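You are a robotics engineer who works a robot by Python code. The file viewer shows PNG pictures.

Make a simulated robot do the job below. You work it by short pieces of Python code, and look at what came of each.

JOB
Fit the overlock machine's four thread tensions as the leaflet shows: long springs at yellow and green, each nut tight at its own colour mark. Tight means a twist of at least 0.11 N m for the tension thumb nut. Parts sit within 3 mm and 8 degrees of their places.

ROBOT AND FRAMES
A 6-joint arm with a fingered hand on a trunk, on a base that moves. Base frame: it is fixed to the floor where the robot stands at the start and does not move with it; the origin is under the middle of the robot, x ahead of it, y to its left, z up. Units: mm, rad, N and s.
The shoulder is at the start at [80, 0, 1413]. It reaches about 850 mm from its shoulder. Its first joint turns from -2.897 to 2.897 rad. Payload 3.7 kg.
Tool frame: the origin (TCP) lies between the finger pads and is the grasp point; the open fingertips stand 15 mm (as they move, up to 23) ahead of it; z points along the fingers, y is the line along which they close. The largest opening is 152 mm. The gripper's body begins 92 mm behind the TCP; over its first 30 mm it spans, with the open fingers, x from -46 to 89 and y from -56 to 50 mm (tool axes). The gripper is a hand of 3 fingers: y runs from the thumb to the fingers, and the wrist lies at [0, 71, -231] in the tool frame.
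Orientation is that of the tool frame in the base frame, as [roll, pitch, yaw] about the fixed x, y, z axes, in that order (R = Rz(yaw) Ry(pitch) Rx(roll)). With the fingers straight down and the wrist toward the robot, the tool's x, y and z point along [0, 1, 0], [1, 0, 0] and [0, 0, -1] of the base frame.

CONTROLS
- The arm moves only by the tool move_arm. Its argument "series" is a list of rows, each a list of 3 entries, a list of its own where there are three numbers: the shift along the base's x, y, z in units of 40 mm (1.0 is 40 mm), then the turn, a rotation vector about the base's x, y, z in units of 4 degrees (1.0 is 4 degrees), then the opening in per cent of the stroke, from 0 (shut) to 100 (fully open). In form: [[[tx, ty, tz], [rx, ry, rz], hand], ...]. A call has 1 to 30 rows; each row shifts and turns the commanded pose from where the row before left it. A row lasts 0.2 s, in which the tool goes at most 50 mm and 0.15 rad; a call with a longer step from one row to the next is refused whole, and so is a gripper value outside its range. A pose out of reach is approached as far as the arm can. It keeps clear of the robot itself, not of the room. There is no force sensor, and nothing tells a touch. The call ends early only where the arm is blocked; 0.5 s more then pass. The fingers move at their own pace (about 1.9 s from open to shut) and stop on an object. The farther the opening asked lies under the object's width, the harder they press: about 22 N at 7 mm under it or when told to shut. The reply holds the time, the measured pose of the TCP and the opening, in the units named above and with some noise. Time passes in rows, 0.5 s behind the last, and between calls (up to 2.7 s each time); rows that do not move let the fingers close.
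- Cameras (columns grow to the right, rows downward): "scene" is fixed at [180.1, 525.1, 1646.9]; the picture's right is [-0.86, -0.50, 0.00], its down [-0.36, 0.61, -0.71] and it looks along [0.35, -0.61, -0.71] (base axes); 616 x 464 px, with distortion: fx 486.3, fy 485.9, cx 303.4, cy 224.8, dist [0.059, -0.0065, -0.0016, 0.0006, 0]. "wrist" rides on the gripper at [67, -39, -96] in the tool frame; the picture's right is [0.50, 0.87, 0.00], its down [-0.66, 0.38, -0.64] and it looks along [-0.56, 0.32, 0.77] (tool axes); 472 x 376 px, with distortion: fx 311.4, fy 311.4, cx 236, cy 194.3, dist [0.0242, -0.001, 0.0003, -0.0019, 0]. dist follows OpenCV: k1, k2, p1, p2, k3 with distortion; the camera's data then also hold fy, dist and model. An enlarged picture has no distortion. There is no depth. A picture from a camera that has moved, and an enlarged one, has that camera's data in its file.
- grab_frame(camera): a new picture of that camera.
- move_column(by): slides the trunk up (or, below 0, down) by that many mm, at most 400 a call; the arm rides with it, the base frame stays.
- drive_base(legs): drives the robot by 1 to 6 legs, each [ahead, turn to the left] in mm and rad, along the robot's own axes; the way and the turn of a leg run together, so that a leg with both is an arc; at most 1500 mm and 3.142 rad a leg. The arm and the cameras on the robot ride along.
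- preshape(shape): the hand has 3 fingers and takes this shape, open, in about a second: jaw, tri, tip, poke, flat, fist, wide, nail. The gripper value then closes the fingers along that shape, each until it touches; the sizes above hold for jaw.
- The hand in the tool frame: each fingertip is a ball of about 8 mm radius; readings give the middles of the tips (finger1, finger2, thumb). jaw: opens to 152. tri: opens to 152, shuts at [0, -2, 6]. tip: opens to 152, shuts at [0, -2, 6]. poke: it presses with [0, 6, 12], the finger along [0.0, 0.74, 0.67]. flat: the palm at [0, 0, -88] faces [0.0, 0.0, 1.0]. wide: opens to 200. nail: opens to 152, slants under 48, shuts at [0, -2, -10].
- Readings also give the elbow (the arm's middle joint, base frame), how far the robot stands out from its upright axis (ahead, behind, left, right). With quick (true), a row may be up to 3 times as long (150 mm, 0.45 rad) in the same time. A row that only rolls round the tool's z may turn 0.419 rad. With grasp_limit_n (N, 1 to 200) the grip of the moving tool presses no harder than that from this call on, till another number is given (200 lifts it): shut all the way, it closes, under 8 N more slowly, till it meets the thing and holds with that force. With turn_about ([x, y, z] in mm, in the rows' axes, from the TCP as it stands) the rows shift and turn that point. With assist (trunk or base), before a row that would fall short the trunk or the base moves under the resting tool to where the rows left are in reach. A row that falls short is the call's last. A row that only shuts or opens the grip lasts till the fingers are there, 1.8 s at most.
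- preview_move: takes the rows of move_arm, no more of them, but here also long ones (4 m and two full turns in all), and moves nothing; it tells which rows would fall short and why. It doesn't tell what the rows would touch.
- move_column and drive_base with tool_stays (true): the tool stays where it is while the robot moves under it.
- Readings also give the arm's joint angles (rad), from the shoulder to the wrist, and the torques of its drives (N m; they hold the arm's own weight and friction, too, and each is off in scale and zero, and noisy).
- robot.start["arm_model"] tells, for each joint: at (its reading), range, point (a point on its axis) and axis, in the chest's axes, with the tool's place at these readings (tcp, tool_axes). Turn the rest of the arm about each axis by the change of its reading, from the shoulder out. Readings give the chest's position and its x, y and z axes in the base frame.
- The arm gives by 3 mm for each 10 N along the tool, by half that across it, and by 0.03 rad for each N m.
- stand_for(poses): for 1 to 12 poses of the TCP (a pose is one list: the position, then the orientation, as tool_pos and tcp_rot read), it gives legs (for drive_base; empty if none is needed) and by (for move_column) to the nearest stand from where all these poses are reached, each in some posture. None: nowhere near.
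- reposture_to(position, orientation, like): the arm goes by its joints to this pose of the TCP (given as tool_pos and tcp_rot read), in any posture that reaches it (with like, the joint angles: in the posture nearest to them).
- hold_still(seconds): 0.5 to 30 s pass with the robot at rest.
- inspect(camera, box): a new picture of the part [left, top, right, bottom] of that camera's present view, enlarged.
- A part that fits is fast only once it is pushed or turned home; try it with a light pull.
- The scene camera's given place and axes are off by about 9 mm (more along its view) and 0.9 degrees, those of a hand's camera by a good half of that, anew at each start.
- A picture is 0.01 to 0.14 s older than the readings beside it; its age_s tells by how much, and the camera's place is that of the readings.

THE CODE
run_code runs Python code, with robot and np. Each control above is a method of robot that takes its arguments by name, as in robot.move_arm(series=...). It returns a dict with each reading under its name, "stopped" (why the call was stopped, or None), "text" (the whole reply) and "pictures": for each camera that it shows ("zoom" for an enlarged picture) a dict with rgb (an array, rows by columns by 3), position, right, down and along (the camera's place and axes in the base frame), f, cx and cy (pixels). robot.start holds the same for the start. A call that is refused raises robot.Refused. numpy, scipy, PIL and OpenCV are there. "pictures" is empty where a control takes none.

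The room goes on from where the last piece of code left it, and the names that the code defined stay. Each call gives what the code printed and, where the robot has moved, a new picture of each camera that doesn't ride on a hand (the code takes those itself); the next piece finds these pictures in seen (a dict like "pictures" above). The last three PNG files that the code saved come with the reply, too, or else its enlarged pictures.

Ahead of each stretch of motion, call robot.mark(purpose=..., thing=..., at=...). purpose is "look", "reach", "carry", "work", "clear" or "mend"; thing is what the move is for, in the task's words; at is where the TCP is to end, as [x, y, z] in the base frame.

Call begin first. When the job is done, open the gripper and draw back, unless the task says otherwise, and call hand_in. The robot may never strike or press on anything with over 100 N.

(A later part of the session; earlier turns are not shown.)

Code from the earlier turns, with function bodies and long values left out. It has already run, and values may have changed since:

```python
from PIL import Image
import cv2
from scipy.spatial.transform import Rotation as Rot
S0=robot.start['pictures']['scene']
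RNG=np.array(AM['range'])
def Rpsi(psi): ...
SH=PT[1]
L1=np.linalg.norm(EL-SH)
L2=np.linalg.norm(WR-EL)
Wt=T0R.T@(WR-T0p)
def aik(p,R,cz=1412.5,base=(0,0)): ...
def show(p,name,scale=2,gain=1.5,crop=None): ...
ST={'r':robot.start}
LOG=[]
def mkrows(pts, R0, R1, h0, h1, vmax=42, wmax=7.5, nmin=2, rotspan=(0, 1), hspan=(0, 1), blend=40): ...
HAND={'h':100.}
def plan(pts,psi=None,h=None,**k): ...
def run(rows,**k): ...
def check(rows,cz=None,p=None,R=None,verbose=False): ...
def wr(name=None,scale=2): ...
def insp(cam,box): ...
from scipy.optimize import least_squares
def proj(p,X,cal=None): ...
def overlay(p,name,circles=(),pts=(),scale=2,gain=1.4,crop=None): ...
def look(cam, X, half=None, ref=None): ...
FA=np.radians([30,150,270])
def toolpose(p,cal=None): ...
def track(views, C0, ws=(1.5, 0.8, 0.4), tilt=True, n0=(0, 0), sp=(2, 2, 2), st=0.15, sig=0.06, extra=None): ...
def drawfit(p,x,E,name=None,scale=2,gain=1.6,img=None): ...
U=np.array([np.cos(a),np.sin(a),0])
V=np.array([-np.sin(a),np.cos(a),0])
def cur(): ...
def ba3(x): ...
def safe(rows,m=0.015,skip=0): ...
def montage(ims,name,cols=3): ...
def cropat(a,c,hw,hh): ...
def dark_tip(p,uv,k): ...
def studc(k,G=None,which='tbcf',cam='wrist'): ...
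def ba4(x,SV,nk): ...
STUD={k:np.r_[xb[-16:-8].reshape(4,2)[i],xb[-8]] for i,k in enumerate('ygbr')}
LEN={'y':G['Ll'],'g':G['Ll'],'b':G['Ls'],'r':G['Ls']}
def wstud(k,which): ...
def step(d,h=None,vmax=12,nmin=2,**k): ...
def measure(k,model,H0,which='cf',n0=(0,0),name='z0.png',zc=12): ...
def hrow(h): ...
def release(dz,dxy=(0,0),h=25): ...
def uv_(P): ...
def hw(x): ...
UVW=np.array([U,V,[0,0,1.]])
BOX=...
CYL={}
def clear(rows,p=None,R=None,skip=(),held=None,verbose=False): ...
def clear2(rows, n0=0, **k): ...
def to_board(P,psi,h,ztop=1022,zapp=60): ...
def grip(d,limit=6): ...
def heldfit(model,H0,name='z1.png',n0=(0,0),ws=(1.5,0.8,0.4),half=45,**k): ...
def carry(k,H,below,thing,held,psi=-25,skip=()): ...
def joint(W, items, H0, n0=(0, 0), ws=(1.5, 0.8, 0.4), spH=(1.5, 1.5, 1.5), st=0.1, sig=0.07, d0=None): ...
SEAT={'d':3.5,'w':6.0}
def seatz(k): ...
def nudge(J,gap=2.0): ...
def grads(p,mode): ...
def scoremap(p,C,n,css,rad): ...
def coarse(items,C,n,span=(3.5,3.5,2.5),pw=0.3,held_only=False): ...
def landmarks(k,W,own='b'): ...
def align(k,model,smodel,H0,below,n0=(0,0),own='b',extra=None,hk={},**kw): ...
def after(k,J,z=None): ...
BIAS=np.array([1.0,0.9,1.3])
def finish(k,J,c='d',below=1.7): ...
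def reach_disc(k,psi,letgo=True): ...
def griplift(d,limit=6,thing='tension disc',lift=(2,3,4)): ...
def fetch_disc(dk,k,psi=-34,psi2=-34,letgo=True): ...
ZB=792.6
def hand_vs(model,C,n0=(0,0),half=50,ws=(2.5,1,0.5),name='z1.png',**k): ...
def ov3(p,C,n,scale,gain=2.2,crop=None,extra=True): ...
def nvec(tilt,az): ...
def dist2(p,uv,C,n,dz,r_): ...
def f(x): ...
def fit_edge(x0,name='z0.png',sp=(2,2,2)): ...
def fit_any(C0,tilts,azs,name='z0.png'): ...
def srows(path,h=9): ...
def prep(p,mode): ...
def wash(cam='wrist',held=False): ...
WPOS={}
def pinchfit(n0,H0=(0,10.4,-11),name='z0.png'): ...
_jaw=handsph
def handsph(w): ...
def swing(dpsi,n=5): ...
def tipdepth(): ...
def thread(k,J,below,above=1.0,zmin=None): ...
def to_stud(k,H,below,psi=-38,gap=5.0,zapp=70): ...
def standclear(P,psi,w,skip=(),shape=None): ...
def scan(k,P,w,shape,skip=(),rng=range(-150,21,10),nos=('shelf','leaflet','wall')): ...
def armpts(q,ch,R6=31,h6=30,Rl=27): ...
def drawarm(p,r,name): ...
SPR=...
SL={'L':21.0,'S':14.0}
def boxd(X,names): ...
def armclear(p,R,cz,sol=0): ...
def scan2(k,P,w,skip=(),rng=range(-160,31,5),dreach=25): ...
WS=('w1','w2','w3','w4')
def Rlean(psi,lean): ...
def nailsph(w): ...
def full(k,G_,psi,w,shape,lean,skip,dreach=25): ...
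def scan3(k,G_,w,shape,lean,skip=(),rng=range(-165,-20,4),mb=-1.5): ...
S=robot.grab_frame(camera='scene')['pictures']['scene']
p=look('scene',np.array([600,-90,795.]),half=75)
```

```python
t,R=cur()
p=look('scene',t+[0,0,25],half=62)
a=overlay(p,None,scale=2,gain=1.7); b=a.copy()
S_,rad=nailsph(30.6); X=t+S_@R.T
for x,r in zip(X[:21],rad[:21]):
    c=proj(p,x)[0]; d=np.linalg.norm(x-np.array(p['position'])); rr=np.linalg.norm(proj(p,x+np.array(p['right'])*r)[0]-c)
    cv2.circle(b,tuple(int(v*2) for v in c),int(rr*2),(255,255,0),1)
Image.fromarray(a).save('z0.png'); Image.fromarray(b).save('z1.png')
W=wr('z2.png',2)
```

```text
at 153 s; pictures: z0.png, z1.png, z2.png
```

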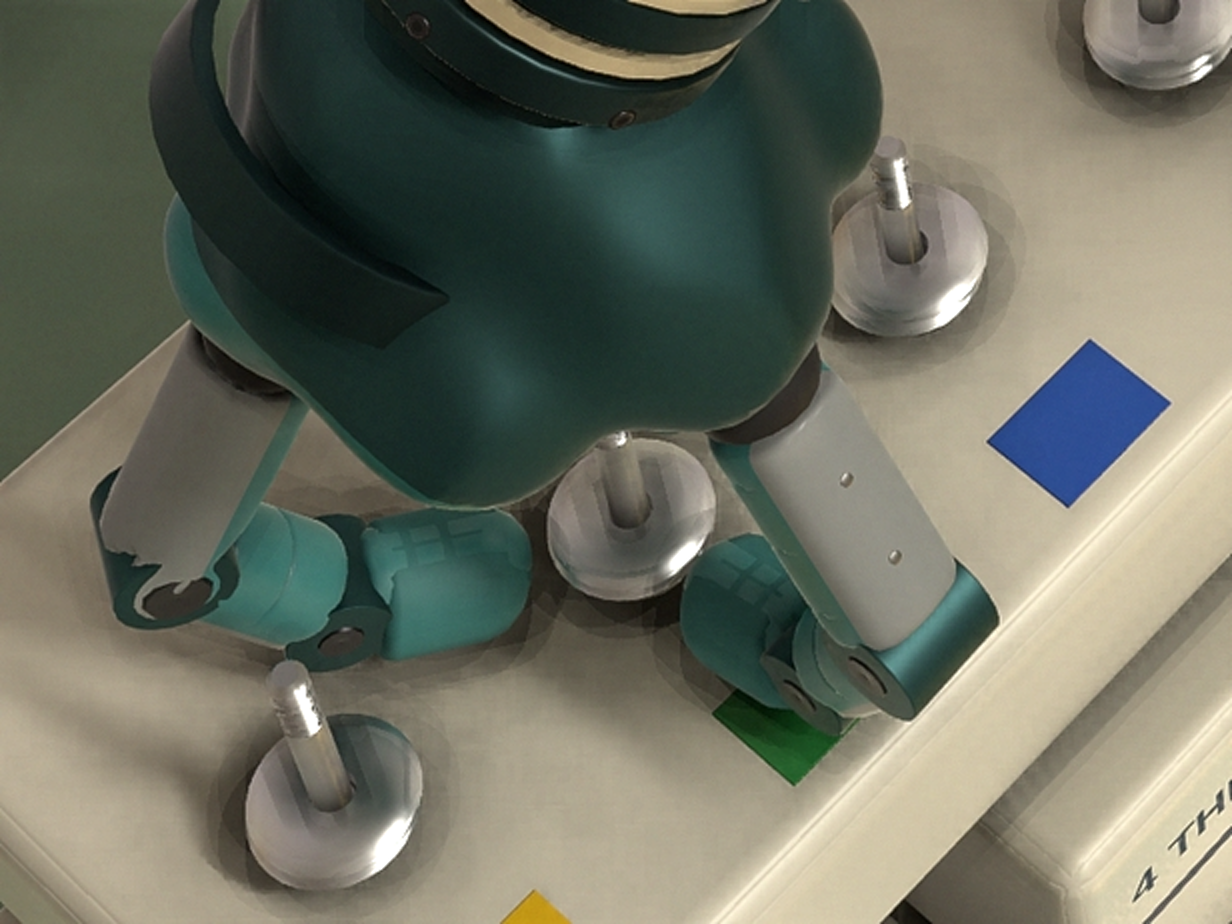

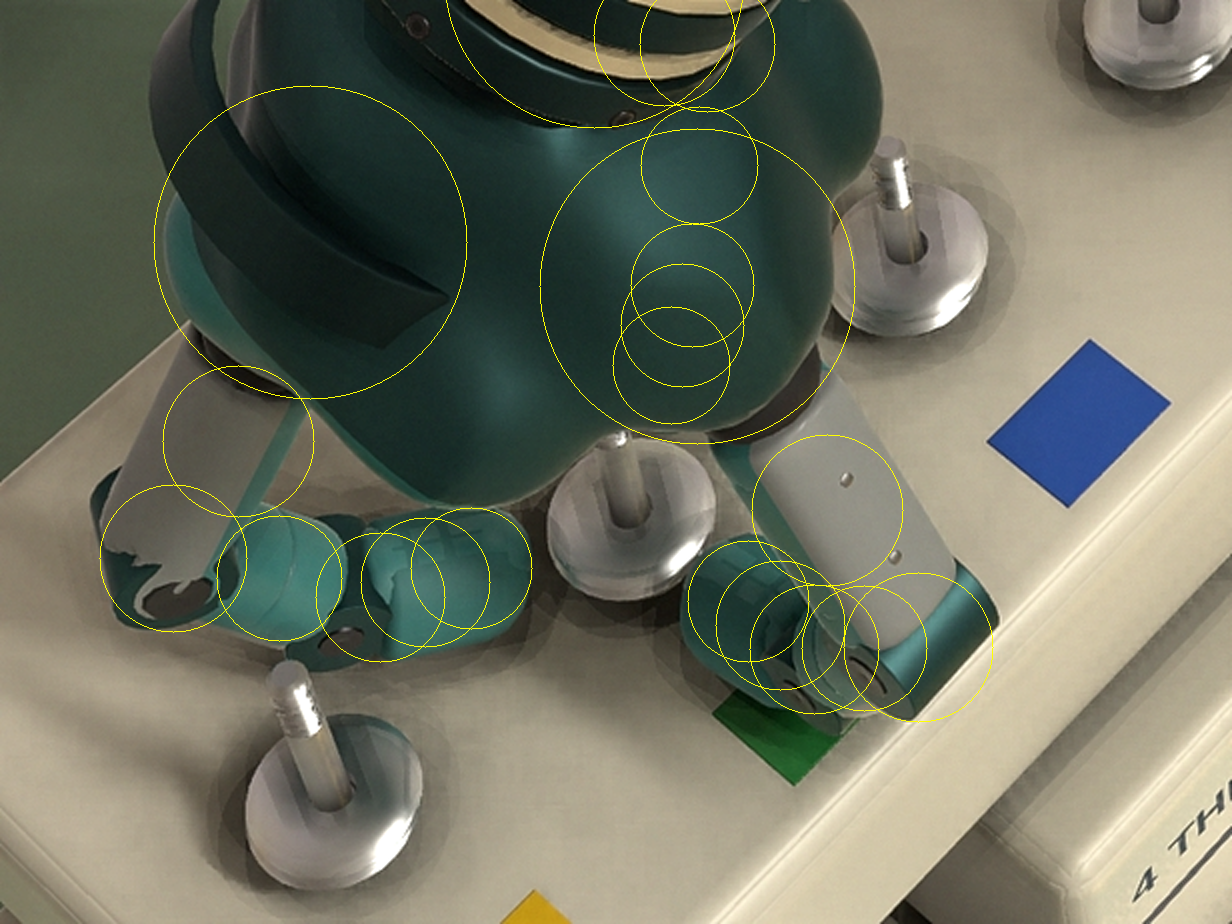

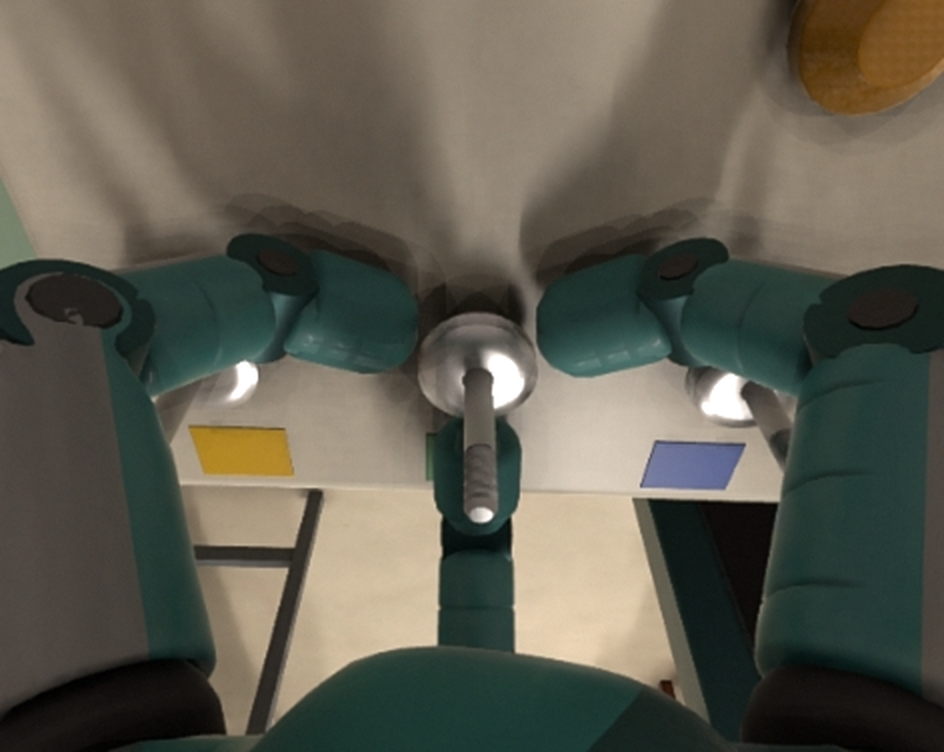

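```python
for r in LOG:
    if r['shape']=='nail' or r['time_s']>100: print(r['time_s'],r['shape'],r['tool_pos'],r['gripper_width'],r['fingertips'])
def hubs(pw,ps,az):
    e=np.array([np.cos(az),np.sin(az),0]); l=np.array([np.sin(az),-np.cos(az),0])
    def f(x): 
        A=t+e*x[0]+[0,0,x[1]]
        return np.r_[proj(W,A+l*x[2])[0]-(np.array(pw)/2-.25),(proj(p,A-l*x[2])[0]-(np.array(ps)/2-.25))/2]
    s=least_squares(f,[40,10,10]); return s.x,s.fun
az=np.radians(-37.8+90)
print(hubs((278,260),(340,640),az),hubs((73,299),(178,598),az))
```

```text
102.8 jaw [501.5, -23.3, 844.9] 37.8 [[23.2, 13.4, 6.5], [-24.2, 13.8, 6.5], [-0.5, -27.3, 6.2]]
103.7 nail [501.1, -23.1, 844.9] 142.6 [[70.5, 40.8, 7.0], [-71.0, 41.0, 7.1], [-0.3, -82.6, 7.6]]
106.0 nail [499.6, -21.7, 826.5] 47.8 [[25.3, 14.2, -11.0], [-25.1, 15.0, -9.6], [-0.7, -33.1, -5.6]]
107.2 nail [500.7, -20.5, 810.0] 43.2 [[26.8, 15.1, -10.0], [-26.3, 14.9, -9.5], [-0.1, -30.7, -8.9]]
108.7 nail [500.3, -22.4, 794.6] 43.2 [[26.8, 15.1, -10.0], [-26.3, 14.9, -9.5], [-0.1, -30.7, -8.9]]
109.3 nail [500.1, -21.6, 792.9] 43.2 [[26.8, 15.1, -10.0], [-26.3, 14.9, -9.5], [-0.1, -30.7, -8.9]]
110.7 nail [499.9, -21.2, 789.9] 27.9 [[20.4, 11.3, -8.5], [-18.8, 10.5, -8.7], [0.4, -22.2, -9.5]]
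111.9 nail [499.9, -21.3, 789.5] 16.8 [[19.8, 12.1, -9.7], [-18.8, 10.9, -9.7], [-0.7, -9.0, -10.1]]
113.4 nail [500.1, -21.6, 806.9] 12.7 [[19.0, 10.8, -9.1], [-18.6, 10.1, -11.6], [0.0, -5.9, -11.2]]
114.9 nail [499.9, -21.6, 806.6] 16.6 [[21.8, 11.6, -9.4], [-18.5, 10.6, -9.7], [-0.2, -8.8, -11.4]]
117.2 nail [499.8, -21.6, 806.7] 19.4 [[19.5, 10.5, -8.9], [-18.8, 9.8, -7.8], [0.3, -15.6, -9.5]]
118.8 nail [497.7, -23.7, 805.5] 37.5 [[24.6, 13.5, -9.5], [-23.3, 12.8, -10.1], [-0.5, -28.4, -10.5]]
119.5 nail [497.7, -23.6, 805.5] 37.4 [[24.6, 13.5, -9.5], [-23.3, 12.8, -10.1], [-0.5, -28.4, -10.5]]
126.2 nail [497.9, -23.7, 794.6] 27.5 [[19.3, 10.7, -11.1], [-18.2, 10.6, -11.4], [-0.1, -19.5, -12.3]]
131.9 nail [493.6, -27.5, 796.7] 27.5 [[19.3, 10.7, -11.1], [-18.2, 10.6, -11.4], [-0.1, -19.5, -12.3]]
138.2 nail [492.1, -30.7, 793.4] 27.5 [[19.3, 10.7, -11.1], [-18.2, 10.6, -11.4], [-0.1, -19.5, -12.3]]
142.1 nail [492.3, -30.0, 790.4] 32.1 [[21.8, 12.1, -9.7], [-20.7, 11.7, -10.4], [-0.2, -25.0, -10.3]]
142.6 nail [492.4, -30.1, 790.6] 32.9 [[22.2, 12.6, -10.0], [-21.3, 12.9, -9.6], [-0.2, -25.0, -10.3]]
144.0 nail [484.6, -39.1, 792.3] 32.9 [[22.2, 12.6, -10.0], [-21.3, 12.9, -9.6], [-0.2, -25.0, -10.3]]
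146.5 nail [484.5, -39.0, 801.1] 21.3 [[15.4, 9.4, -10.6], [-15.9, 9.4, -10.2], [-0.1, -19.7, -10.7]]
150.0 nail [486.7, 266.2, 996.8] 21.5 [[15.4, 9.4, -10.6], [-15.9, 9.4, -10.2], [-0.1, -19.7, -10.7]]
152.1 nail [488.5, 267.2, 954.4] 22.0 [[14.3, 8.9, -12.2], [-15.9, 9.4, -10.2], [-0.1, -19.7, -10.7]]
153.4 nail [488.5, 268.0, 953.2] 30.6 [[20.1, 12.5, -9.8], [-19.8, 12.2, -9.6], [0.5, -25.1, -9.9]]
(array([46.37,  7.09,  2.56]), array([-0.58, -0.01,  0.95,  0.09])) (array([65.41, 47.  ,  9.81]), array([ 0.05,  0.14, -0.17,  0.29]))
at 153 s; pictures: none, as the robot has not moved
```

```python
def onplane(pic,uv,az,off):
    e=np.array([np.cos(az),np.sin(az),0]); l=np.array([np.sin(az),-np.cos(az),0])
    s=least_squares(lambda x:proj(pic,t+e*x[0]+[0,0,x[1]]+l*off)[0]-np.array(uv),[40,10]); return s.x.round(1)
t,R=toolpose(W); print(t)
for hw_ in (8,10,11,12):
    print(hw_,'dj',onplane(W,(139-.25,130-.25),az,hw_),onplane(p,(170,320),az,-hw_),'kn',onplane(W,(36.3,149.3),az,hw_),onplane(p,(89,299),az,-hw_))
q=insp('wrist',[100,100,260,227]); show(q,'z0.png',2.5,1.8)
q=insp('wrist',[180,170,300,266]); show(q,'z1.png',2,1.8)
```

```text
[488.32 267.21 952.76]
8 dj [46.  15.5] [46.4 16.9] kn [66.1 45. ] [65.5 44. ]
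10 dj [45.9 18.6] [46.2 20.4] kn [65.4 47.2] [65.2 47.4]
11 dj [45.9 20.2] [46.1 22.1] kn [65.  48.3] [65.1 49.1]
12 dj [45.8 21.8] [46.  23.8] kn [64.6 49.4] [64.9 50.7]
at 153 s; pictures: z0.png, z1.png
```

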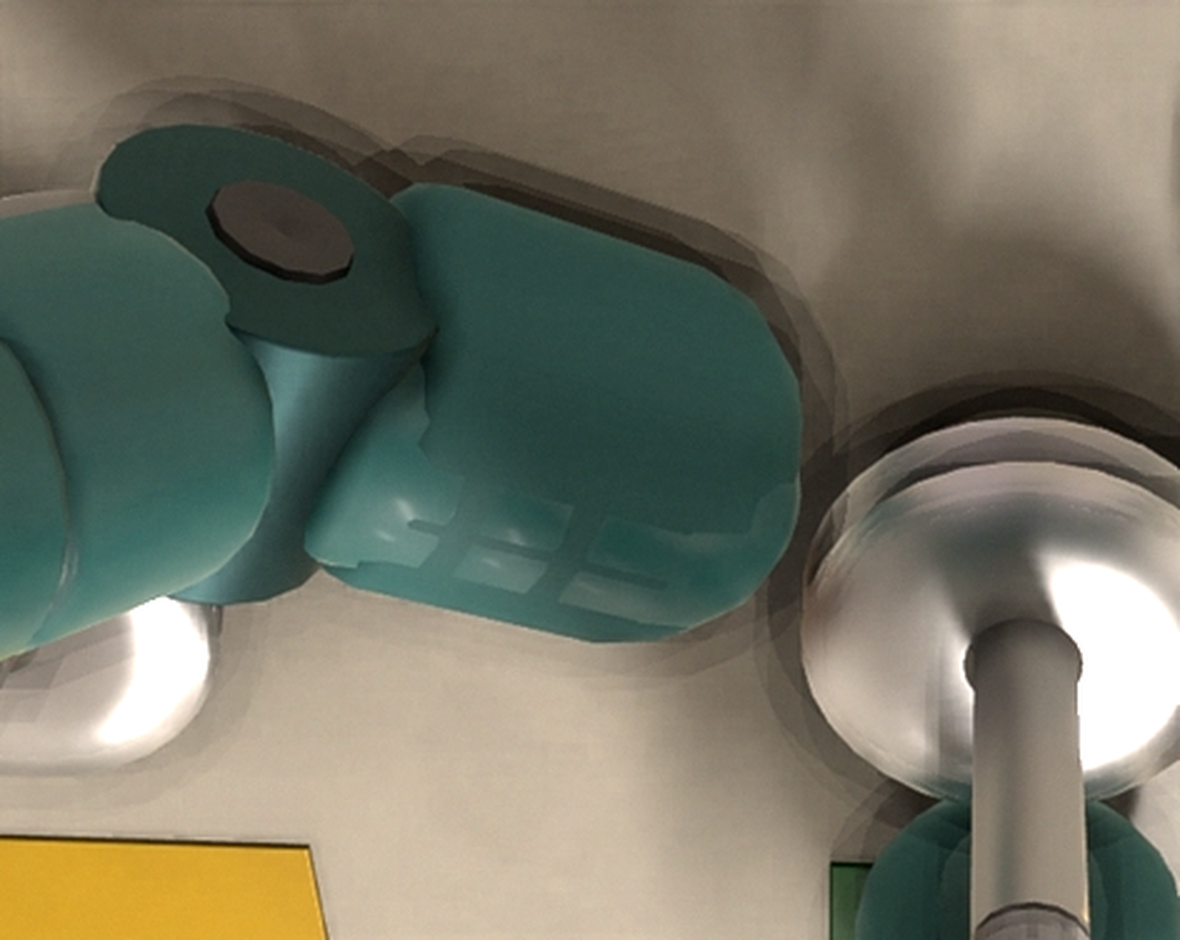

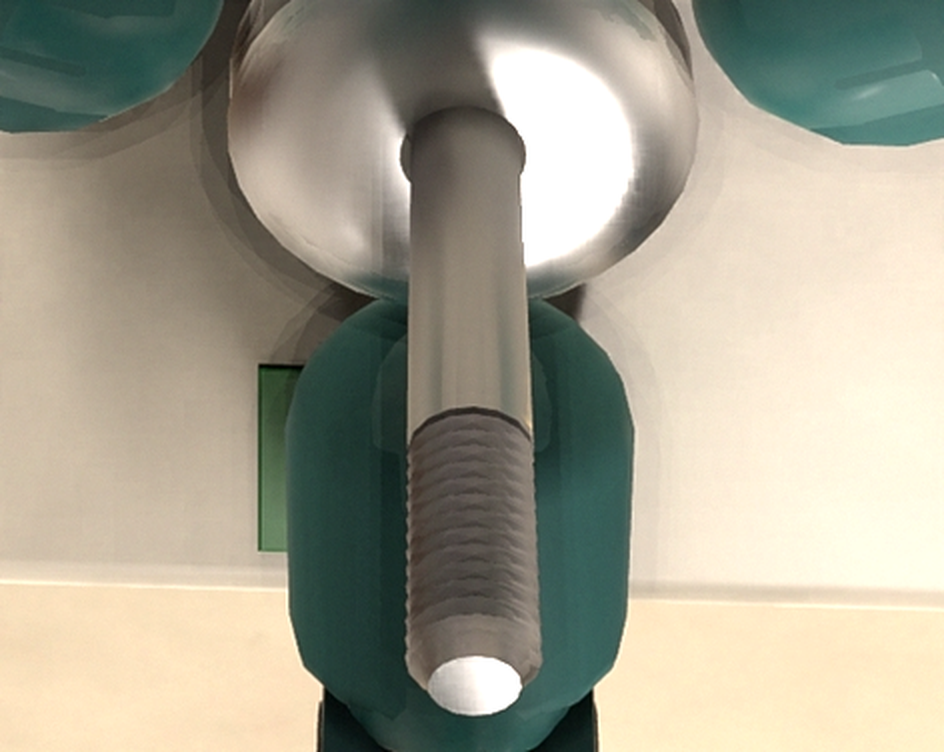

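```python
SEAT['w']=5.0; SEAT['L']=21.0; SEAT['S']=14.0
def _nail(w):
    S=[]
    for a in FA:
        e=np.array([np.cos(a),np.sin(a),0]); ez=np.array([0,0,1.]); rho=w/2+8.5
        tp=e*rho+ez*-10; dj=e*(rho+22)+ez*-19; kn=e*(58.5+0.22*w)+ez*-47; b=e*34+ez*-95
        S+=[(tp,8.8),(tp*2/3+dj/3,10),(tp/3+dj*2/3,10),(dj,11),((dj+kn)/2,9.5),(kn,12),((kn+b)/2,11),(e*32+ez*-108,22)]
    S+=[(np.array([0,0,-120.]),42),(np.array([80,-46,-112.]),22),(np.array([0,30,-180.]),40),(np.array([0,71,-231.]),55)]
    return np.array([s[0] for s in S]),np.array([s[1] for s in S])
def handsph(w): return _jaw(w) if ST['r']['shape']!='nail' or w>60 else _nail(w)
nailsph=_nail
for k in ['w1','w2','w3','w4']:
    for lean in (0,3):
        scan3(k,np.r_[CYL[k][:2],ZB+8],28,'nail',lean,skip=('w3',) if k=='w2' else (),rng=range(-165,-10,3),mb=-1)
```

```text
w1 nail 0 -114B[-0.3pd7 s26 cz1441] -111B[1.3pd7 s26 cz1441] -108B[2.9pd7 s26 cz1441] -105B[4.7pd7 s27 cz1441] -102B[3.3pd8 s28 cz1441] -99B[1.6pd8 s30 cz1441] -72A[-0.5pd8 s51 cz1441] -69A[0.8pd8 s54 cz1441] -66A[-0.2peg2 s57 cz1441]
w1 nail 3 -111B[0.4pd7 s25 cz1441] -108B[2.2pd7 s26 cz1441] -105B[4.0pd7 s27 cz1441] -102B[2.2pd8 s28 cz1441] -99B[0.5pd8 s30 cz1441] -69A[-0.7pd8 s54 cz1441] -66A[-0.2peg2 s57 cz1441]
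w2 nail 0 
w2 nail 3 
w3 nail 0 -93A[1.7nb s2 cz1314]
w3 nail 3 -93A[1.2nb s7 cz1329] -90A[2.3L2 s4 cz1328]
w4 nail 0 -120B[14.9pin6 s3 cz1279] -117B[14.8pin6 s3 cz1283] -114B[15.2pin6 s2 cz1286]
w4 nail 3 -138B[0.4L1 s3 cz1269] -135B[2.3L1 s5 cz1274] -132B[4.5L1 s7 cz1280] -129B[6.9L1 s9 cz1285] -126B[9.4L1 s9 cz1289] -123B[12.1L1 s7 cz1293] -120B[12.8pin6 s6 cz1297] -117B[12.8pin6 s5 cz1300] -114B[13.2pin6 s4 cz1303] -111B[13.9pin6 s3 cz1306] -108B[15.1pin6 s3 cz1308] -105B[16.6pin6 s3 cz1310] -102B[15.6S1 s2 cz1311] -99B[14.0S1 s2 cz1312]
at 153 s; pictures: none, as the robot has not moved
```

```python
def detail(k,Gz,psi,w,shape,lean=0,skip=(),off=(0,0)):
    R=Rlean(psi,lean); P=np.r_[np.array(CYL[k][:2])+off,Gz]-R@[0,0,6 if shape=='jaw' else -10]
    S,rad=_jaw(w) if shape=='jaw' else _nail(w); S,rad=S[:-2],rad[:-2]; X=P+S@R.T; o={}
    for n,(cx,cy,cr,zt) in CYL.items():
        if n not in skip and n!=k: o[n]=(np.hypot(np.maximum(0,np.hypot(X[:,0]-cx,X[:,1]-cy)-cr),np.maximum(0,X[:,2]-zt))-rad).min()
    f=full(k,np.r_[np.array(CYL[k][:2])+off,Gz],psi,w,shape,lean,skip)
    return ' '.join(f'{n}:{v:.1f}' for n,v in sorted(o.items(),key=lambda kv:kv[1])[:4]),None if f is None else (round(f[1]),round(f[2],2),round(f[3]),f[4])
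for psi in list(range(-153,-128,3))+list(range(-33,-8,3)):
    print(psi,detail('w2',ZB+8,psi,27,'nail',0,('w3',)),'|',detail('w2',ZB+8,psi,27,'jaw',0,('w3',)))
```

```text
-153 ('ng:-10.5 L2:5.2 nb:6.0 peg6:7.7', (26, np.float64(0.78), 1335, 'B')) | ('ng:-3.5 nb:5.8 peg5:7.1 peg6:7.8', (19, np.float64(0.78), 1351, 'B'))
-150 ('ng:-9.1 L2:4.7 peg6:6.1 peg5:6.7', (28, np.float64(0.78), 1340, 'B')) | ('ng:-2.8 peg5:6.0 peg6:6.6 nb:7.7', (20, np.float64(0.78), 1356, 'B'))
-147 ('ng:-7.4 peg6:4.6 L2:4.7 peg5:5.7', (30, np.float64(0.78), 1344, 'B')) | ('ng:-1.8 peg5:4.9 peg6:5.5 pin5:7.0', (22, np.float64(0.78), 1360, 'B'))
-144 ('ng:-5.5 peg6:3.2 peg5:4.6 pin6:5.0', (32, np.float64(0.78), 1348, 'B')) | ('ng:-0.6 peg5:3.8 peg6:4.3 pin6:5.8', (23, np.float64(0.78), 1364, 'B'))
-141 ('ng:-3.5 peg6:1.7 pin6:3.1 peg5:3.5', (34, np.float64(0.78), 1352, 'B')) | ('ng:0.8 peg5:2.6 peg6:3.3 pin6:4.2', (24, np.float64(0.78), 1368, 'B'))
-138 ('ng:-1.4 peg6:0.3 pin6:1.2 peg5:2.4', (35, np.float64(0.78), 1356, 'B')) | ('peg5:1.5 peg6:2.2 ng:2.3 pin6:2.5', (25, np.float64(0.78), 1372, 'B'))
-135 ('peg6:-1.0 pin6:-0.8 ng:0.8 peg5:1.3', (36, np.float64(0.77), 1359, 'B')) | ('peg5:0.3 pin6:1.0 peg6:1.3 pin5:2.4', (26, np.float64(0.77), 1375, 'B'))
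-132 ('pin6:-2.7 peg6:-2.4 peg5:0.2 pin5:2.4', (36, np.float64(0.71), 1363, 'B')) | ('peg5:-0.8 pin6:-0.4 peg6:0.4 pin5:1.2', (27, np.float64(0.71), 1379, 'B'))
-129 ('pin6:-4.6 peg6:-3.5 peg5:-0.9 pin5:1.3', (37, np.float64(0.65), 1365, 'B')) | ('peg5:-2.0 pin6:-1.7 peg6:-0.3 pin5:0.1', (28, np.float64(0.65), 1381, 'B'))
-33 ('ng:-10.5 L2:5.2 nb:6.0 peg6:7.7', (10, np.float64(0.64), 1306, 'A')) | ('ng:-3.5 nb:5.8 peg5:7.1 peg6:7.8', (8, np.float64(0.64), 1322, 'A'))
-30 ('ng:-9.1 L2:4.7 peg6:6.1 peg5:6.7', (7, np.float64(0.6), 1300, 'A')) | ('ng:-2.8 peg5:6.0 peg6:6.6 nb:7.7', (6, np.float64(0.6), 1316, 'A'))
-27 ('ng:-7.4 peg6:4.6 L2:4.7 peg5:5.7', (4, np.float64(0.55), 1293, 'A')) | ('ng:-1.8 peg5:4.9 peg6:5.5 pin5:7.0', (4, np.float64(0.55), 1309, 'A'))
-24 ('ng:-5.5 peg6:3.2 peg5:4.6 pin6:5.0', (0, np.float64(0.51), 1286, 'A')) | ('ng:-0.6 peg5:3.8 peg6:4.3 pin6:5.8', (2, np.float64(0.51), 1302, 'A'))
-21 ('ng:-3.5 peg6:1.7 pin6:3.1 peg5:3.5', (0, np.float64(0.46), 1278, 'A')) | ('ng:0.8 peg5:2.6 peg6:3.3 pin6:4.2', (0, np.float64(0.46), 1294, 'A'))
-18 ('ng:-1.4 peg6:0.3 pin6:1.2 peg5:2.4', (0, np.float64(0.42), 1271, 'A')) | ('peg5:1.5 peg6:2.2 ng:2.3 pin6:2.5', (0, np.float64(0.42), 1287, 'A'))
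-15 ('peg6:-1.0 pin6:-0.8 ng:0.8 peg5:1.3', (0, np.float64(0.37), 1263, 'A')) | ('peg5:0.3 pin6:1.0 peg6:1.3 pin5:2.4', (0, np.float64(0.37), 1279, 'A'))
-12 ('pin6:-2.7 peg6:-2.4 peg5:0.2 pin5:2.4', (0, np.float64(0.33), 1255, 'A')) | ('peg5:-0.8 pin6:-0.4 peg6:0.4 pin5:1.2', (0, np.float64(0.33), 1271, 'A'))
-9 ('pin6:-4.6 peg6:-3.5 peg5:-0.9 pin5:1.3', (0, np.float64(0.28), 1246, 'A')) | ('peg5:-2.0 pin6:-1.7 peg6:-0.3 pin5:0.1', (0, np.float64(0.28), 1262, 'A'))
at 153 s; pictures: none, as the robot has not moved
```

```python
G1=np.r_[CYL['w1'][:2],800.5]+[-0.4,-0.6,0]-Rpsi(-69)@[0,-0.6,0]
p0=cur()[0]
edge=U*(0.5*(p0@U+G1@U)-15)+V*125; edge[2]=1018
rows=plan([np.r_[p0[:2],1030],edge,np.r_[G1[:2],G1[2]+150],G1],psi=-69,h=17.5,blend=45,rotspan=(0.3,0.85),hspan=(0.22,0.4))
print(len(rows),check(rows).round(2)); print(clear2(rows,0,skip=('w1',)),clear2(rows,3,skip=('w1',)),clear2(rows[:-3],3,skip=('w1',)))
print([round(r[2],1) for r in rows]); print(np.cumsum([r[0] for r in rows],0)[:7]*40)
```

```text
15 [0.24 0.21 0.22 0.28 0.34 0.35 0.36 0.39 0.43 0.46 0.46 0.44 0.5  0.57 0.61]
{'shelf': 0.8, 'peg2': 5.4, 'ny': 5.4, 'head': 5.8, 'pin2': 6.6} {'shelf': 0.8, 'peg2': 5.4, 'ny': 5.4, 'pin2': 6.6, 'ng': 7.1} {'shelf': 0.8, 'leaflet': 10.8, 'studg': 29.3, 'studr': 31.0, 'studb': 36.0}
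[21.0, 21.0, 21.0, 20.8, 19.3, 17.8, 17.5, 17.5, 17.5, 17.5, 17.5, 17.5, 17.5, 17.5, 17.5]
[[   0.      0.     13.74]
 [  -0.01   -0.12   41.22]
 [  -1.    -20.8    73.41]
 [  -2.97  -61.77   74.02]
 [  -4.95 -102.89   71.87]
 [  -6.93 -144.01   69.73]
 [  -8.91 -185.13   67.59]]
at 153 s; pictures: none, as the robot has not moved
```

```python
rows=plan([np.r_[p0[:2],1030],edge,np.r_[G1[:2],G1[2]+110]-U*28,np.r_[G1[:2],G1[2]+45],G1],psi=-69,h=17.5,blend=45,rotspan=(0.3,0.8),hspan=(0.22,0.3))
safe(rows); c=clear2(rows,0,skip=('w1',)); print(len(rows),c,clear2(rows[:-3],3,skip=('w1',))); assert min(c.values())>4
robot.mark(purpose='reach',thing='washer',at=[float(v) for v in np.r_[G1[:2],790.5]])
r=run(rows); print(r['fingertips'])
W=wr(); t,Rt=toolpose(W); p=look('wrist',WPOS['w1'],ref=W,half=50)
xx,E,info,sd=track([(p,wash())],WPOS['w1'],ws=(2.5,1.2,0.5),tilt=False,sp=(2,2,1.0)); H=Rt.T@(xx[:3]-t); print('washer in tool',H,info,'world',xx[:3]-WPOS['w1'],sd,'TCP',t)
drawfit(p,xx,E,'z2.png',scale=1.5); show(W,'z1.png',2,1.3)
```

```text
15 {'peg2': 5.4, 'ny': 5.4, 'head': 5.7, 'pin2': 6.6, 'ng': 7.1} {'shelf': 27.9, 'studg': 28.4, 'studr': 31.0, 'studb': 35.5, 'leaflet': 41.5}
t 156.9 pos [527.3, -26.5, 799.0] rot [-3.136, -0.001, -1.203] w 25.9 cz 1440.5 stop None
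[[19.0, 11.0, -10.0], [-18.5, 10.9, -8.6], [0.4, -21.6, -10.0]]
washer in tool [ 0.02 -1.3   0.25] [(71, 65), (54, 50), (40, 40)] world [-0.77 -0.99  1.14] [0.09 0.07 0.15 0.   0.  ] TCP [527.36 -26.11 798.99]
at 157 s; pictures: scene, z2.png, z1.png
```

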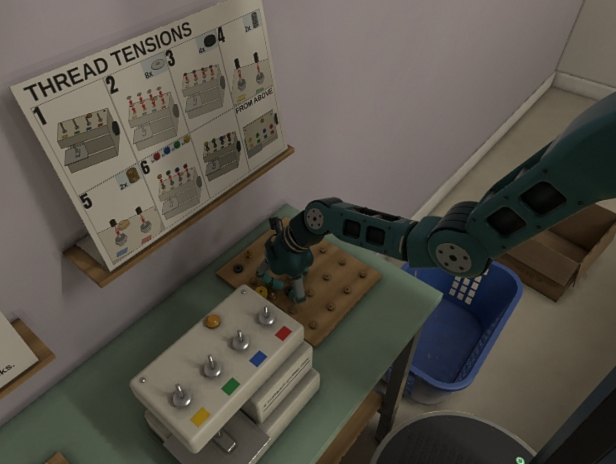

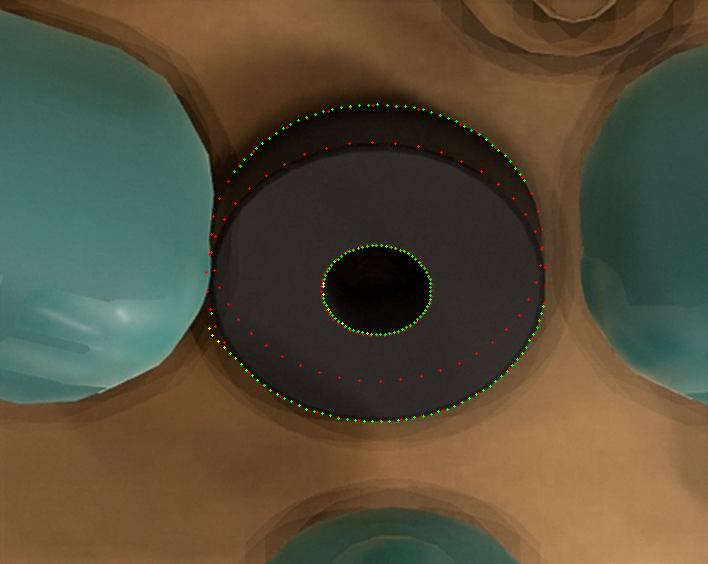

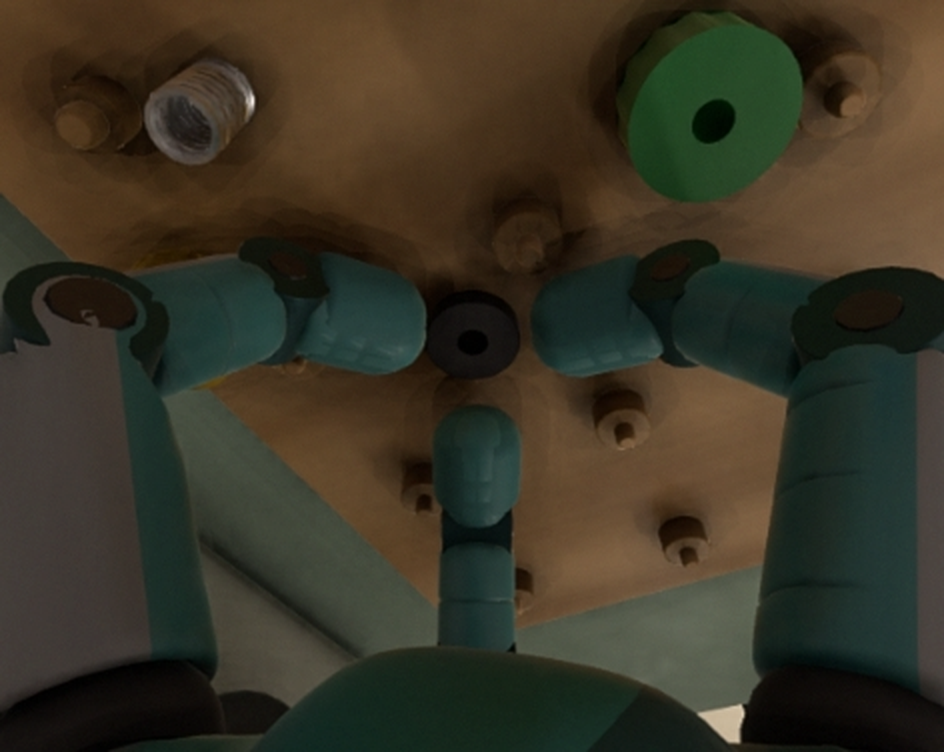

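```python
d=Rt@(H-[0,-0.4,0]); d[2]=-8.0
rows=step(d,nmin=2)+hrow(HAND['h'])+hrow(0)*4
r=run(rows,grasp_limit_n=5); print(r['fingertips'])
def wfit(H0,name='z2.png',model=None,**k):
    W=wr(); t,Rt=toolpose(W); p=look('wrist',t+Rt@H0,ref=W,half=45)
    xx,E,info,sd=track([(p,model or wash(held=True))],t+Rt@H0,ws=(2.0,1.0,0.5),**k); H=Rt.T@(xx[:3]-t)
    print('washer in tool',H,'tilt',np.degrees(xx[3:]),info,'world',xx[:3],'TCP',t); drawfit(p,xx,E,name,scale=1.5); return H,xx
H,xx=wfit([0,-0.4,-7.3],tilt=False)
```

```text
t 159.0 pos [527.0, -24.9, 790.9] rot [-3.135, 0.001, -1.205] w 17.3 cz 1440.5 stop None
[[13.7, 8.1, -10.1], [-14.0, 7.9, -10.1], [-0.3, -17.3, -11.0]]
washer in tool [ 0.79 -1.   -7.62] tilt [0. 0.] [(67, 67), (28, 24), (26, 25)] world [528.62 -25.61 798.51] TCP [527.44 -25.21 790.89]
at 159 s; pictures: scene, z2.png
```

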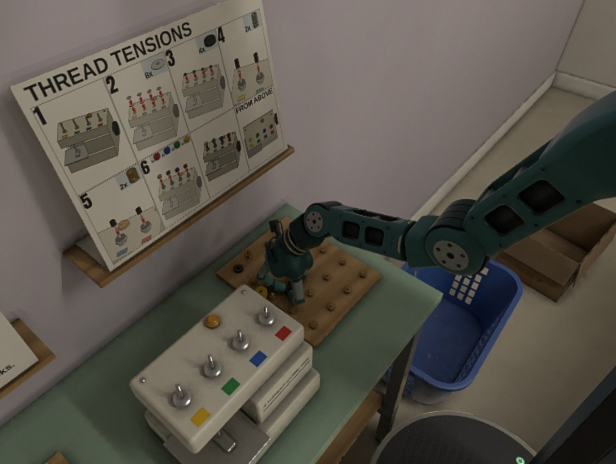

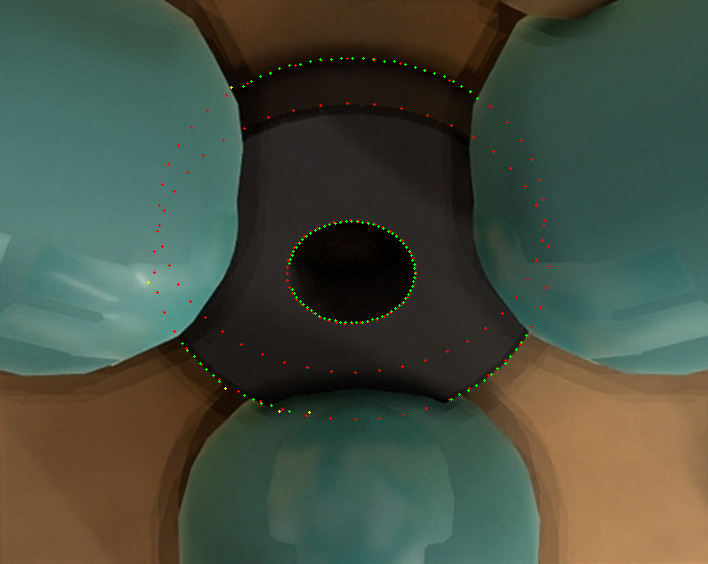

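```python
robot.mark(purpose='carry',thing='washer',at=[float(v) for v in STUD['y']+[0,0,5]])
r=run([[[0,0,z/40],[0,0,0],0] for z in (3,6,8)]); print(r['fingertips'])
H,xx=wfit(H,sp=(1,1,1.5))
```

```text
t 160.0 pos [529.5, -25.0, 809.3] rot [-3.137, 0.0, -1.203] w 17.2 cz 1440.5 stop None
[[13.7, 8.1, -10.1], [-13.4, 7.9, -9.5], [-0.3, -17.3, -11.0]]
washer in tool [ 0.4  -0.9  -6.98] tilt [0.65 0.94] [(69, 63), (25, 24), (26, 26)] world [529.98 -26.09 816.18] TCP [529.03 -26.02 809.2 ]
at 160 s; pictures: scene, z2.png
```

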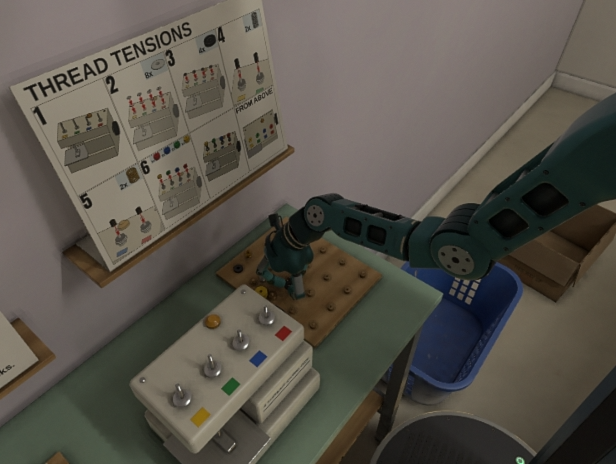

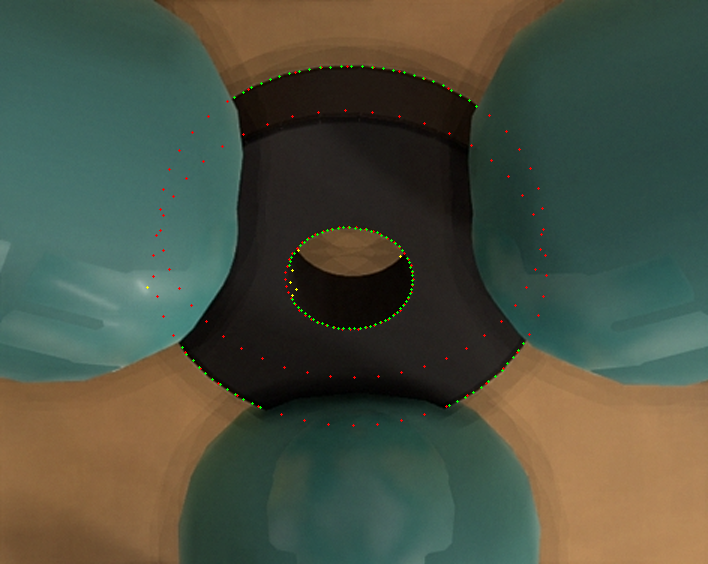

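```python
H2,xx=wfit(H,sp=(1,1,1.5)); assert H2[2]<-6.3
CYL.pop('w1')
def to_stud(k,H,below,psi=-38,gap=5.0,zapp=70,back=25,R1=None):
    p0,R0=cur(); R1=Rpsi(psi) if R1 is None else R1; T=STUD[k]+[0,0,LEN[k]+gap+below]-R1@H-BIAS
    ztop=max(T[2]+14,(1026 if k=='r' else 1030 if k=='b' else 1036)-14.5+tipdepth())
    edge=U*(0.5*(p0@U+T@U)-10)+V*max(110,min(p0@V,120)); edge[2]=ztop
    pts=[p0,p0+[0,0,35],p0-U*back+[0,0,zapp+(60 if p0@V>40 else 0)],edge,np.r_[T[:2],ztop],T]
    return mkrows(pts,R0,R1,HAND['h'],HAND['h'],blend=60,rotspan=(0.25,0.8)),T
rows,T=to_stud('y',H2,5.0,-34); print(check(rows).round(2),clear2(rows,1,held=(11,-2),skip=('study',)))
r=carry('y',H2,5.0,'washer',(11,-2),psi=-34); assert 14<r['gripper_width']<20
WM=wash(held=True); WS=wash('scene',held=True)
J=align('y',WM,WS,H2,5.0)
```

```text
washer in tool [ 0.39 -0.9  -6.97] tilt [0.67 1.02] [(66, 61), (26, 25), (26, 26)] world [529.98 -26.08 816.17] TCP [529.03 -26.02 809.2 ]
[0.55 0.49 0.42 0.35 0.34 0.33 0.3  0.29 0.28 0.29 0.3  0.28 0.22 0.2  0.21] {'shelf': 20.8, 'studg': 23.0, 'pin2': 27.2, 'studr': 29.2, 'studb': 29.4}
{'shelf': 20.8, 'studg': 23.0, 'pin2': 27.2, 'studr': 29.2, 'studb': 29.4}
t 163.5 pos [496.6, 326.3, 1001.2] rot [3.138, 0.002, -0.596] w 16.3 cz 1440.5 stop None
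 held [ 0.39 -1.75 -6.07] tilt [1.92 3.58] coarse [0.42 0.84 0.58] pose fix [ 0.33  0.84  0.33 -0.16 -0.14  0.01] 
  [('wh', 71, 70), ('wh', 22, 22), ('wh', 27, 27), ('sh', 34, 33), ('sh', 16, 16), ('sh', 10, 10), ('wb', 17, 17)] 
  to tip [ 0.37 -1.17 -1.9 ] quality 0.98
at 163 s; pictures: scene, z2.png, z0.png
```

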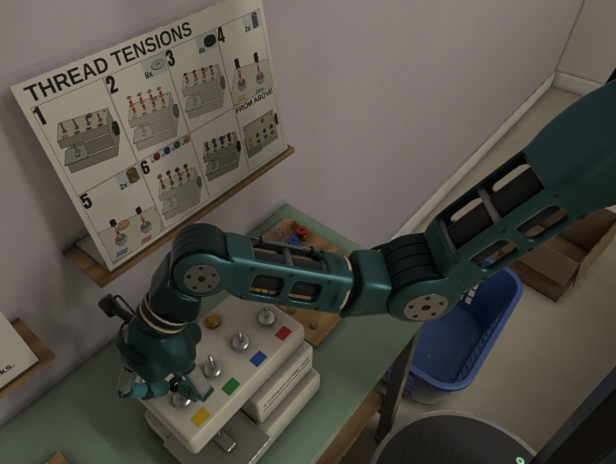

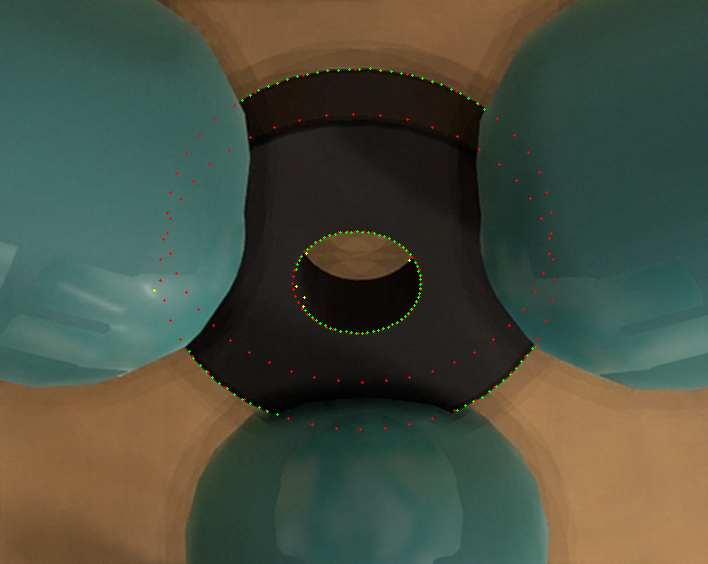

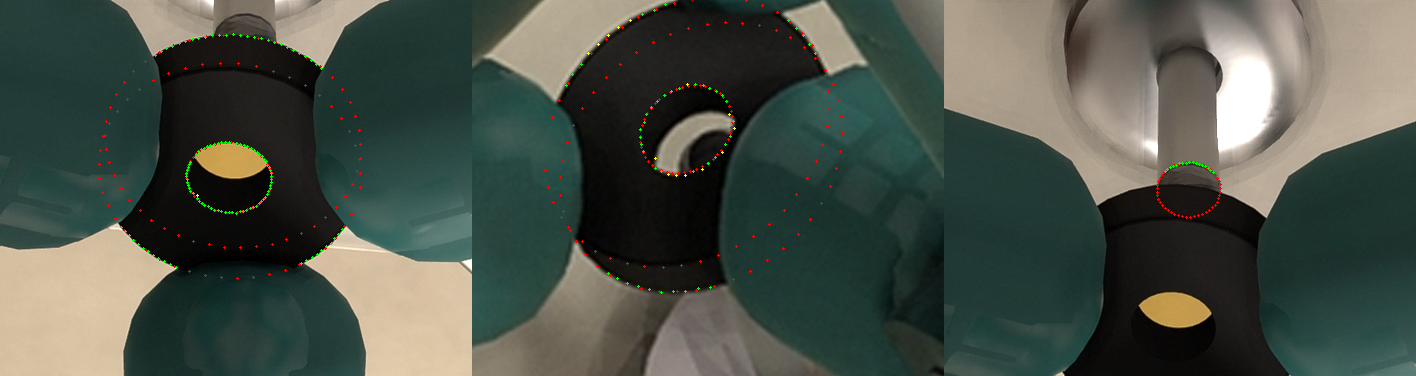

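```python
robot.mark(purpose='carry',thing='washer',at=[float(v) for v in np.r_[STUD['y'][:2],964.5]])
finish('y',J,'w',5.0)
H,xx=wfit(J['H'],sp=(1,1,2))
```

```text
lower by -37.5 ends 1.0 over the seat {'studg': 20.3, 'body': 53.6, 'knob': 57.8, 'studb': 63.8}
t 166.0 pos [497.2, 325.0, 965.0] rot [3.14, 0.0, -0.596] w 16.4 cz 1440.5 stop None
 TCP [497.11 324.99 964.52] w 16.4
washer in tool [ 0.57 -1.71 -6.32] tilt [1.23 2.64] [(65, 40), (27, 23), (26, 26)] world [498.56 326.1  970.84] TCP [497.11 324.99 964.52]
at 166 s; pictures: scene, z1.png, z2.png
```

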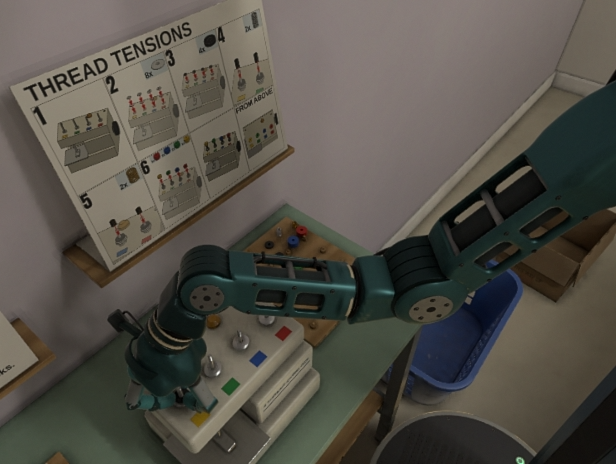

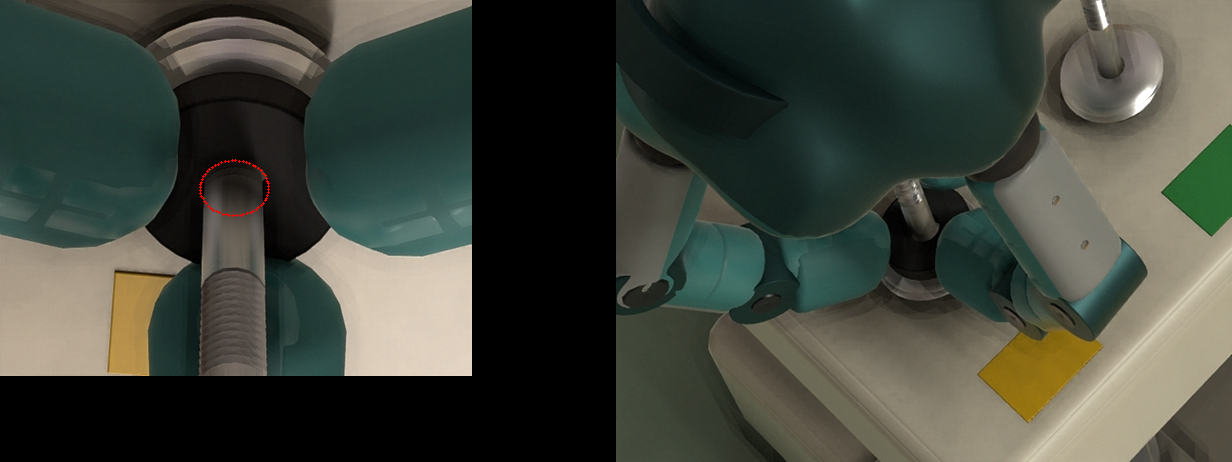

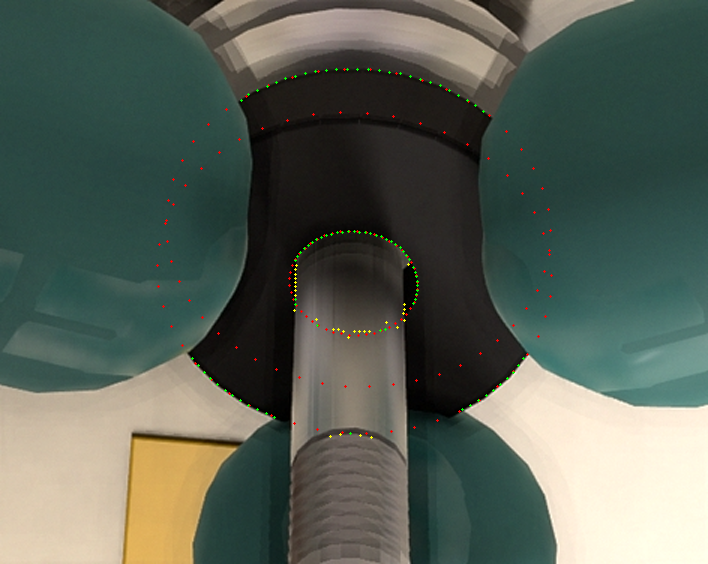

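```python
print(ST['r']['fingertips'])
robot.mark(purpose='clear',thing='washer',at=[float(v) for v in cur()[0]])
r=run(hrow(17.5)); 
for cz in (1290,1310,1330,1360,1400):
    for k in 'rby':
        out=[]
        for psi in (-38,-101,-131,-161):
            for z in (965,1035):
                so=aik(np.r_[STUD[k][:2],z],Rpsi(psi),cz); q=so[0]; m=np.minimum(q-RNG[:,0],RNG[:,1]-q); m[2]=9
                out.append(f'{psi}/{z}:{m.min():.2f}q{m.argmin()}')
        print(cz,k,' '.join(out))
W=wr(); p=look('wrist',STUD['y']+[0,0,10],ref=W,half=55); show(p,'z1.png',1.5,1.5)
```

```text
[[13.7, 8.1, -10.1], [-13.4, 7.9, -9.5], [0.2, -16.9, -9.8]]
t 167.0 pos [497.2, 325.1, 965.1] rot [3.14, 0.0, -0.596] w 25.3 cz 1440.5 stop None
1290 r -38/965:0.08q5 -38/1035:-0.12q5 -101/965:0.08q5 -101/1035:-0.12q5 -131/965:-0.06q5 -131/1035:-0.21q5 -161/965:-0.27q5 -161/1035:-0.37q5
1290 b -38/965:0.17q6 -38/1035:-0.02q5 -101/965:0.12q5 -101/1035:-0.05q5 -131/965:-0.04q5 -131/1035:-0.17q5 -161/965:-0.27q5 -161/1035:-0.36q5
1290 y -38/965:0.07q6 -38/1035:0.04q6 -101/965:0.26q5 -101/1035:0.12q5 -131/965:0.07q5 -131/1035:-0.05q5 -161/965:-0.15q5 -161/1035:-0.26q5
1310 r -38/965:0.14q5 -38/1035:-0.07q5 -101/965:0.14q5 -101/1035:-0.07q5 -131/965:-0.02q5 -131/1035:-0.17q5 -161/965:-0.24q5 -161/1035:-0.34q5
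1310 b -38/965:0.19q6 -38/1035:0.03q5 -101/965:0.18q5 -101/1035:-0.01q5 -131/965:-0.00q5 -131/1035:-0.14q5 -161/965:-0.24q5 -161/1035:-0.34q5
1310 y -38/965:0.08q6 -38/1035:0.05q6 -101/965:0.31q5 -101/1035:0.16q5 -131/965:0.11q5 -131/1035:-0.02q5 -161/965:-0.11q5 -161/1035:-0.23q5
1330 r -38/965:0.21q5 -38/1035:-0.01q5 -101/965:0.20q5 -101/1035:-0.01q5 -131/965:0.03q5 -131/1035:-0.13q5 -161/965:-0.20q5 -161/1035:-0.32q5
1330 b -38/965:0.21q6 -38/1035:0.08q5 -101/965:0.23q5 -101/1035:0.04q5 -131/965:0.04q5 -131/1035:-0.10q5 -161/965:-0.20q5 -161/1035:-0.31q5
1330 y -38/965:0.09q6 -38/1035:0.06q6 -101/965:0.35q5 -101/1035:0.20q5 -131/965:0.15q5 -131/1035:0.01q5 -161/965:-0.06q5 -161/1035:-0.20q5
1360 r -38/965:0.30q5 -38/1035:0.08q5 -101/965:0.30q5 -101/1035:0.08q5 -131/965:0.11q5 -131/1035:-0.06q5 -161/965:-0.14q5 -161/1035:-0.27q5
1360 b -38/965:0.24q6 -38/1035:0.17q6 -101/965:0.32q5 -101/1035:0.12q5 -131/965:0.11q5 -131/1035:-0.04q5 -161/965:-0.14q5 -161/1035:-0.27q5
1360 y -38/965:0.11q6 -38/1035:0.07q6 -101/965:0.43q5 -101/1035:0.26q5 -131/965:0.21q5 -131/1035:0.07q5 -161/965:0.01q5 -161/1035:-0.15q5
1400 r -38/965:0.38q6 -38/1035:0.21q5 -101/965:0.40q6 -101/1035:0.20q5 -131/965:0.21q5 -131/1035:0.03q5 -161/965:-0.05q5 -161/1035:-0.20q5
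1400 b -38/965:0.28q6 -38/1035:0.21q6 -101/965:0.44q5 -101/1035:0.23q5 -131/965:0.21q5 -131/1035:0.04q5 -161/965:-0.05q5 -161/1035:-0.20q5
1400 y -38/965:0.13q6 -38/1035:0.09q6 -101/965:0.54q5 -101/1035:0.35q5 -131/965:0.31q5 -131/1035:0.15q5 -161/965:0.14q5 -161/1035:-0.06q5
at 167 s; pictures: scene, z1.png
```

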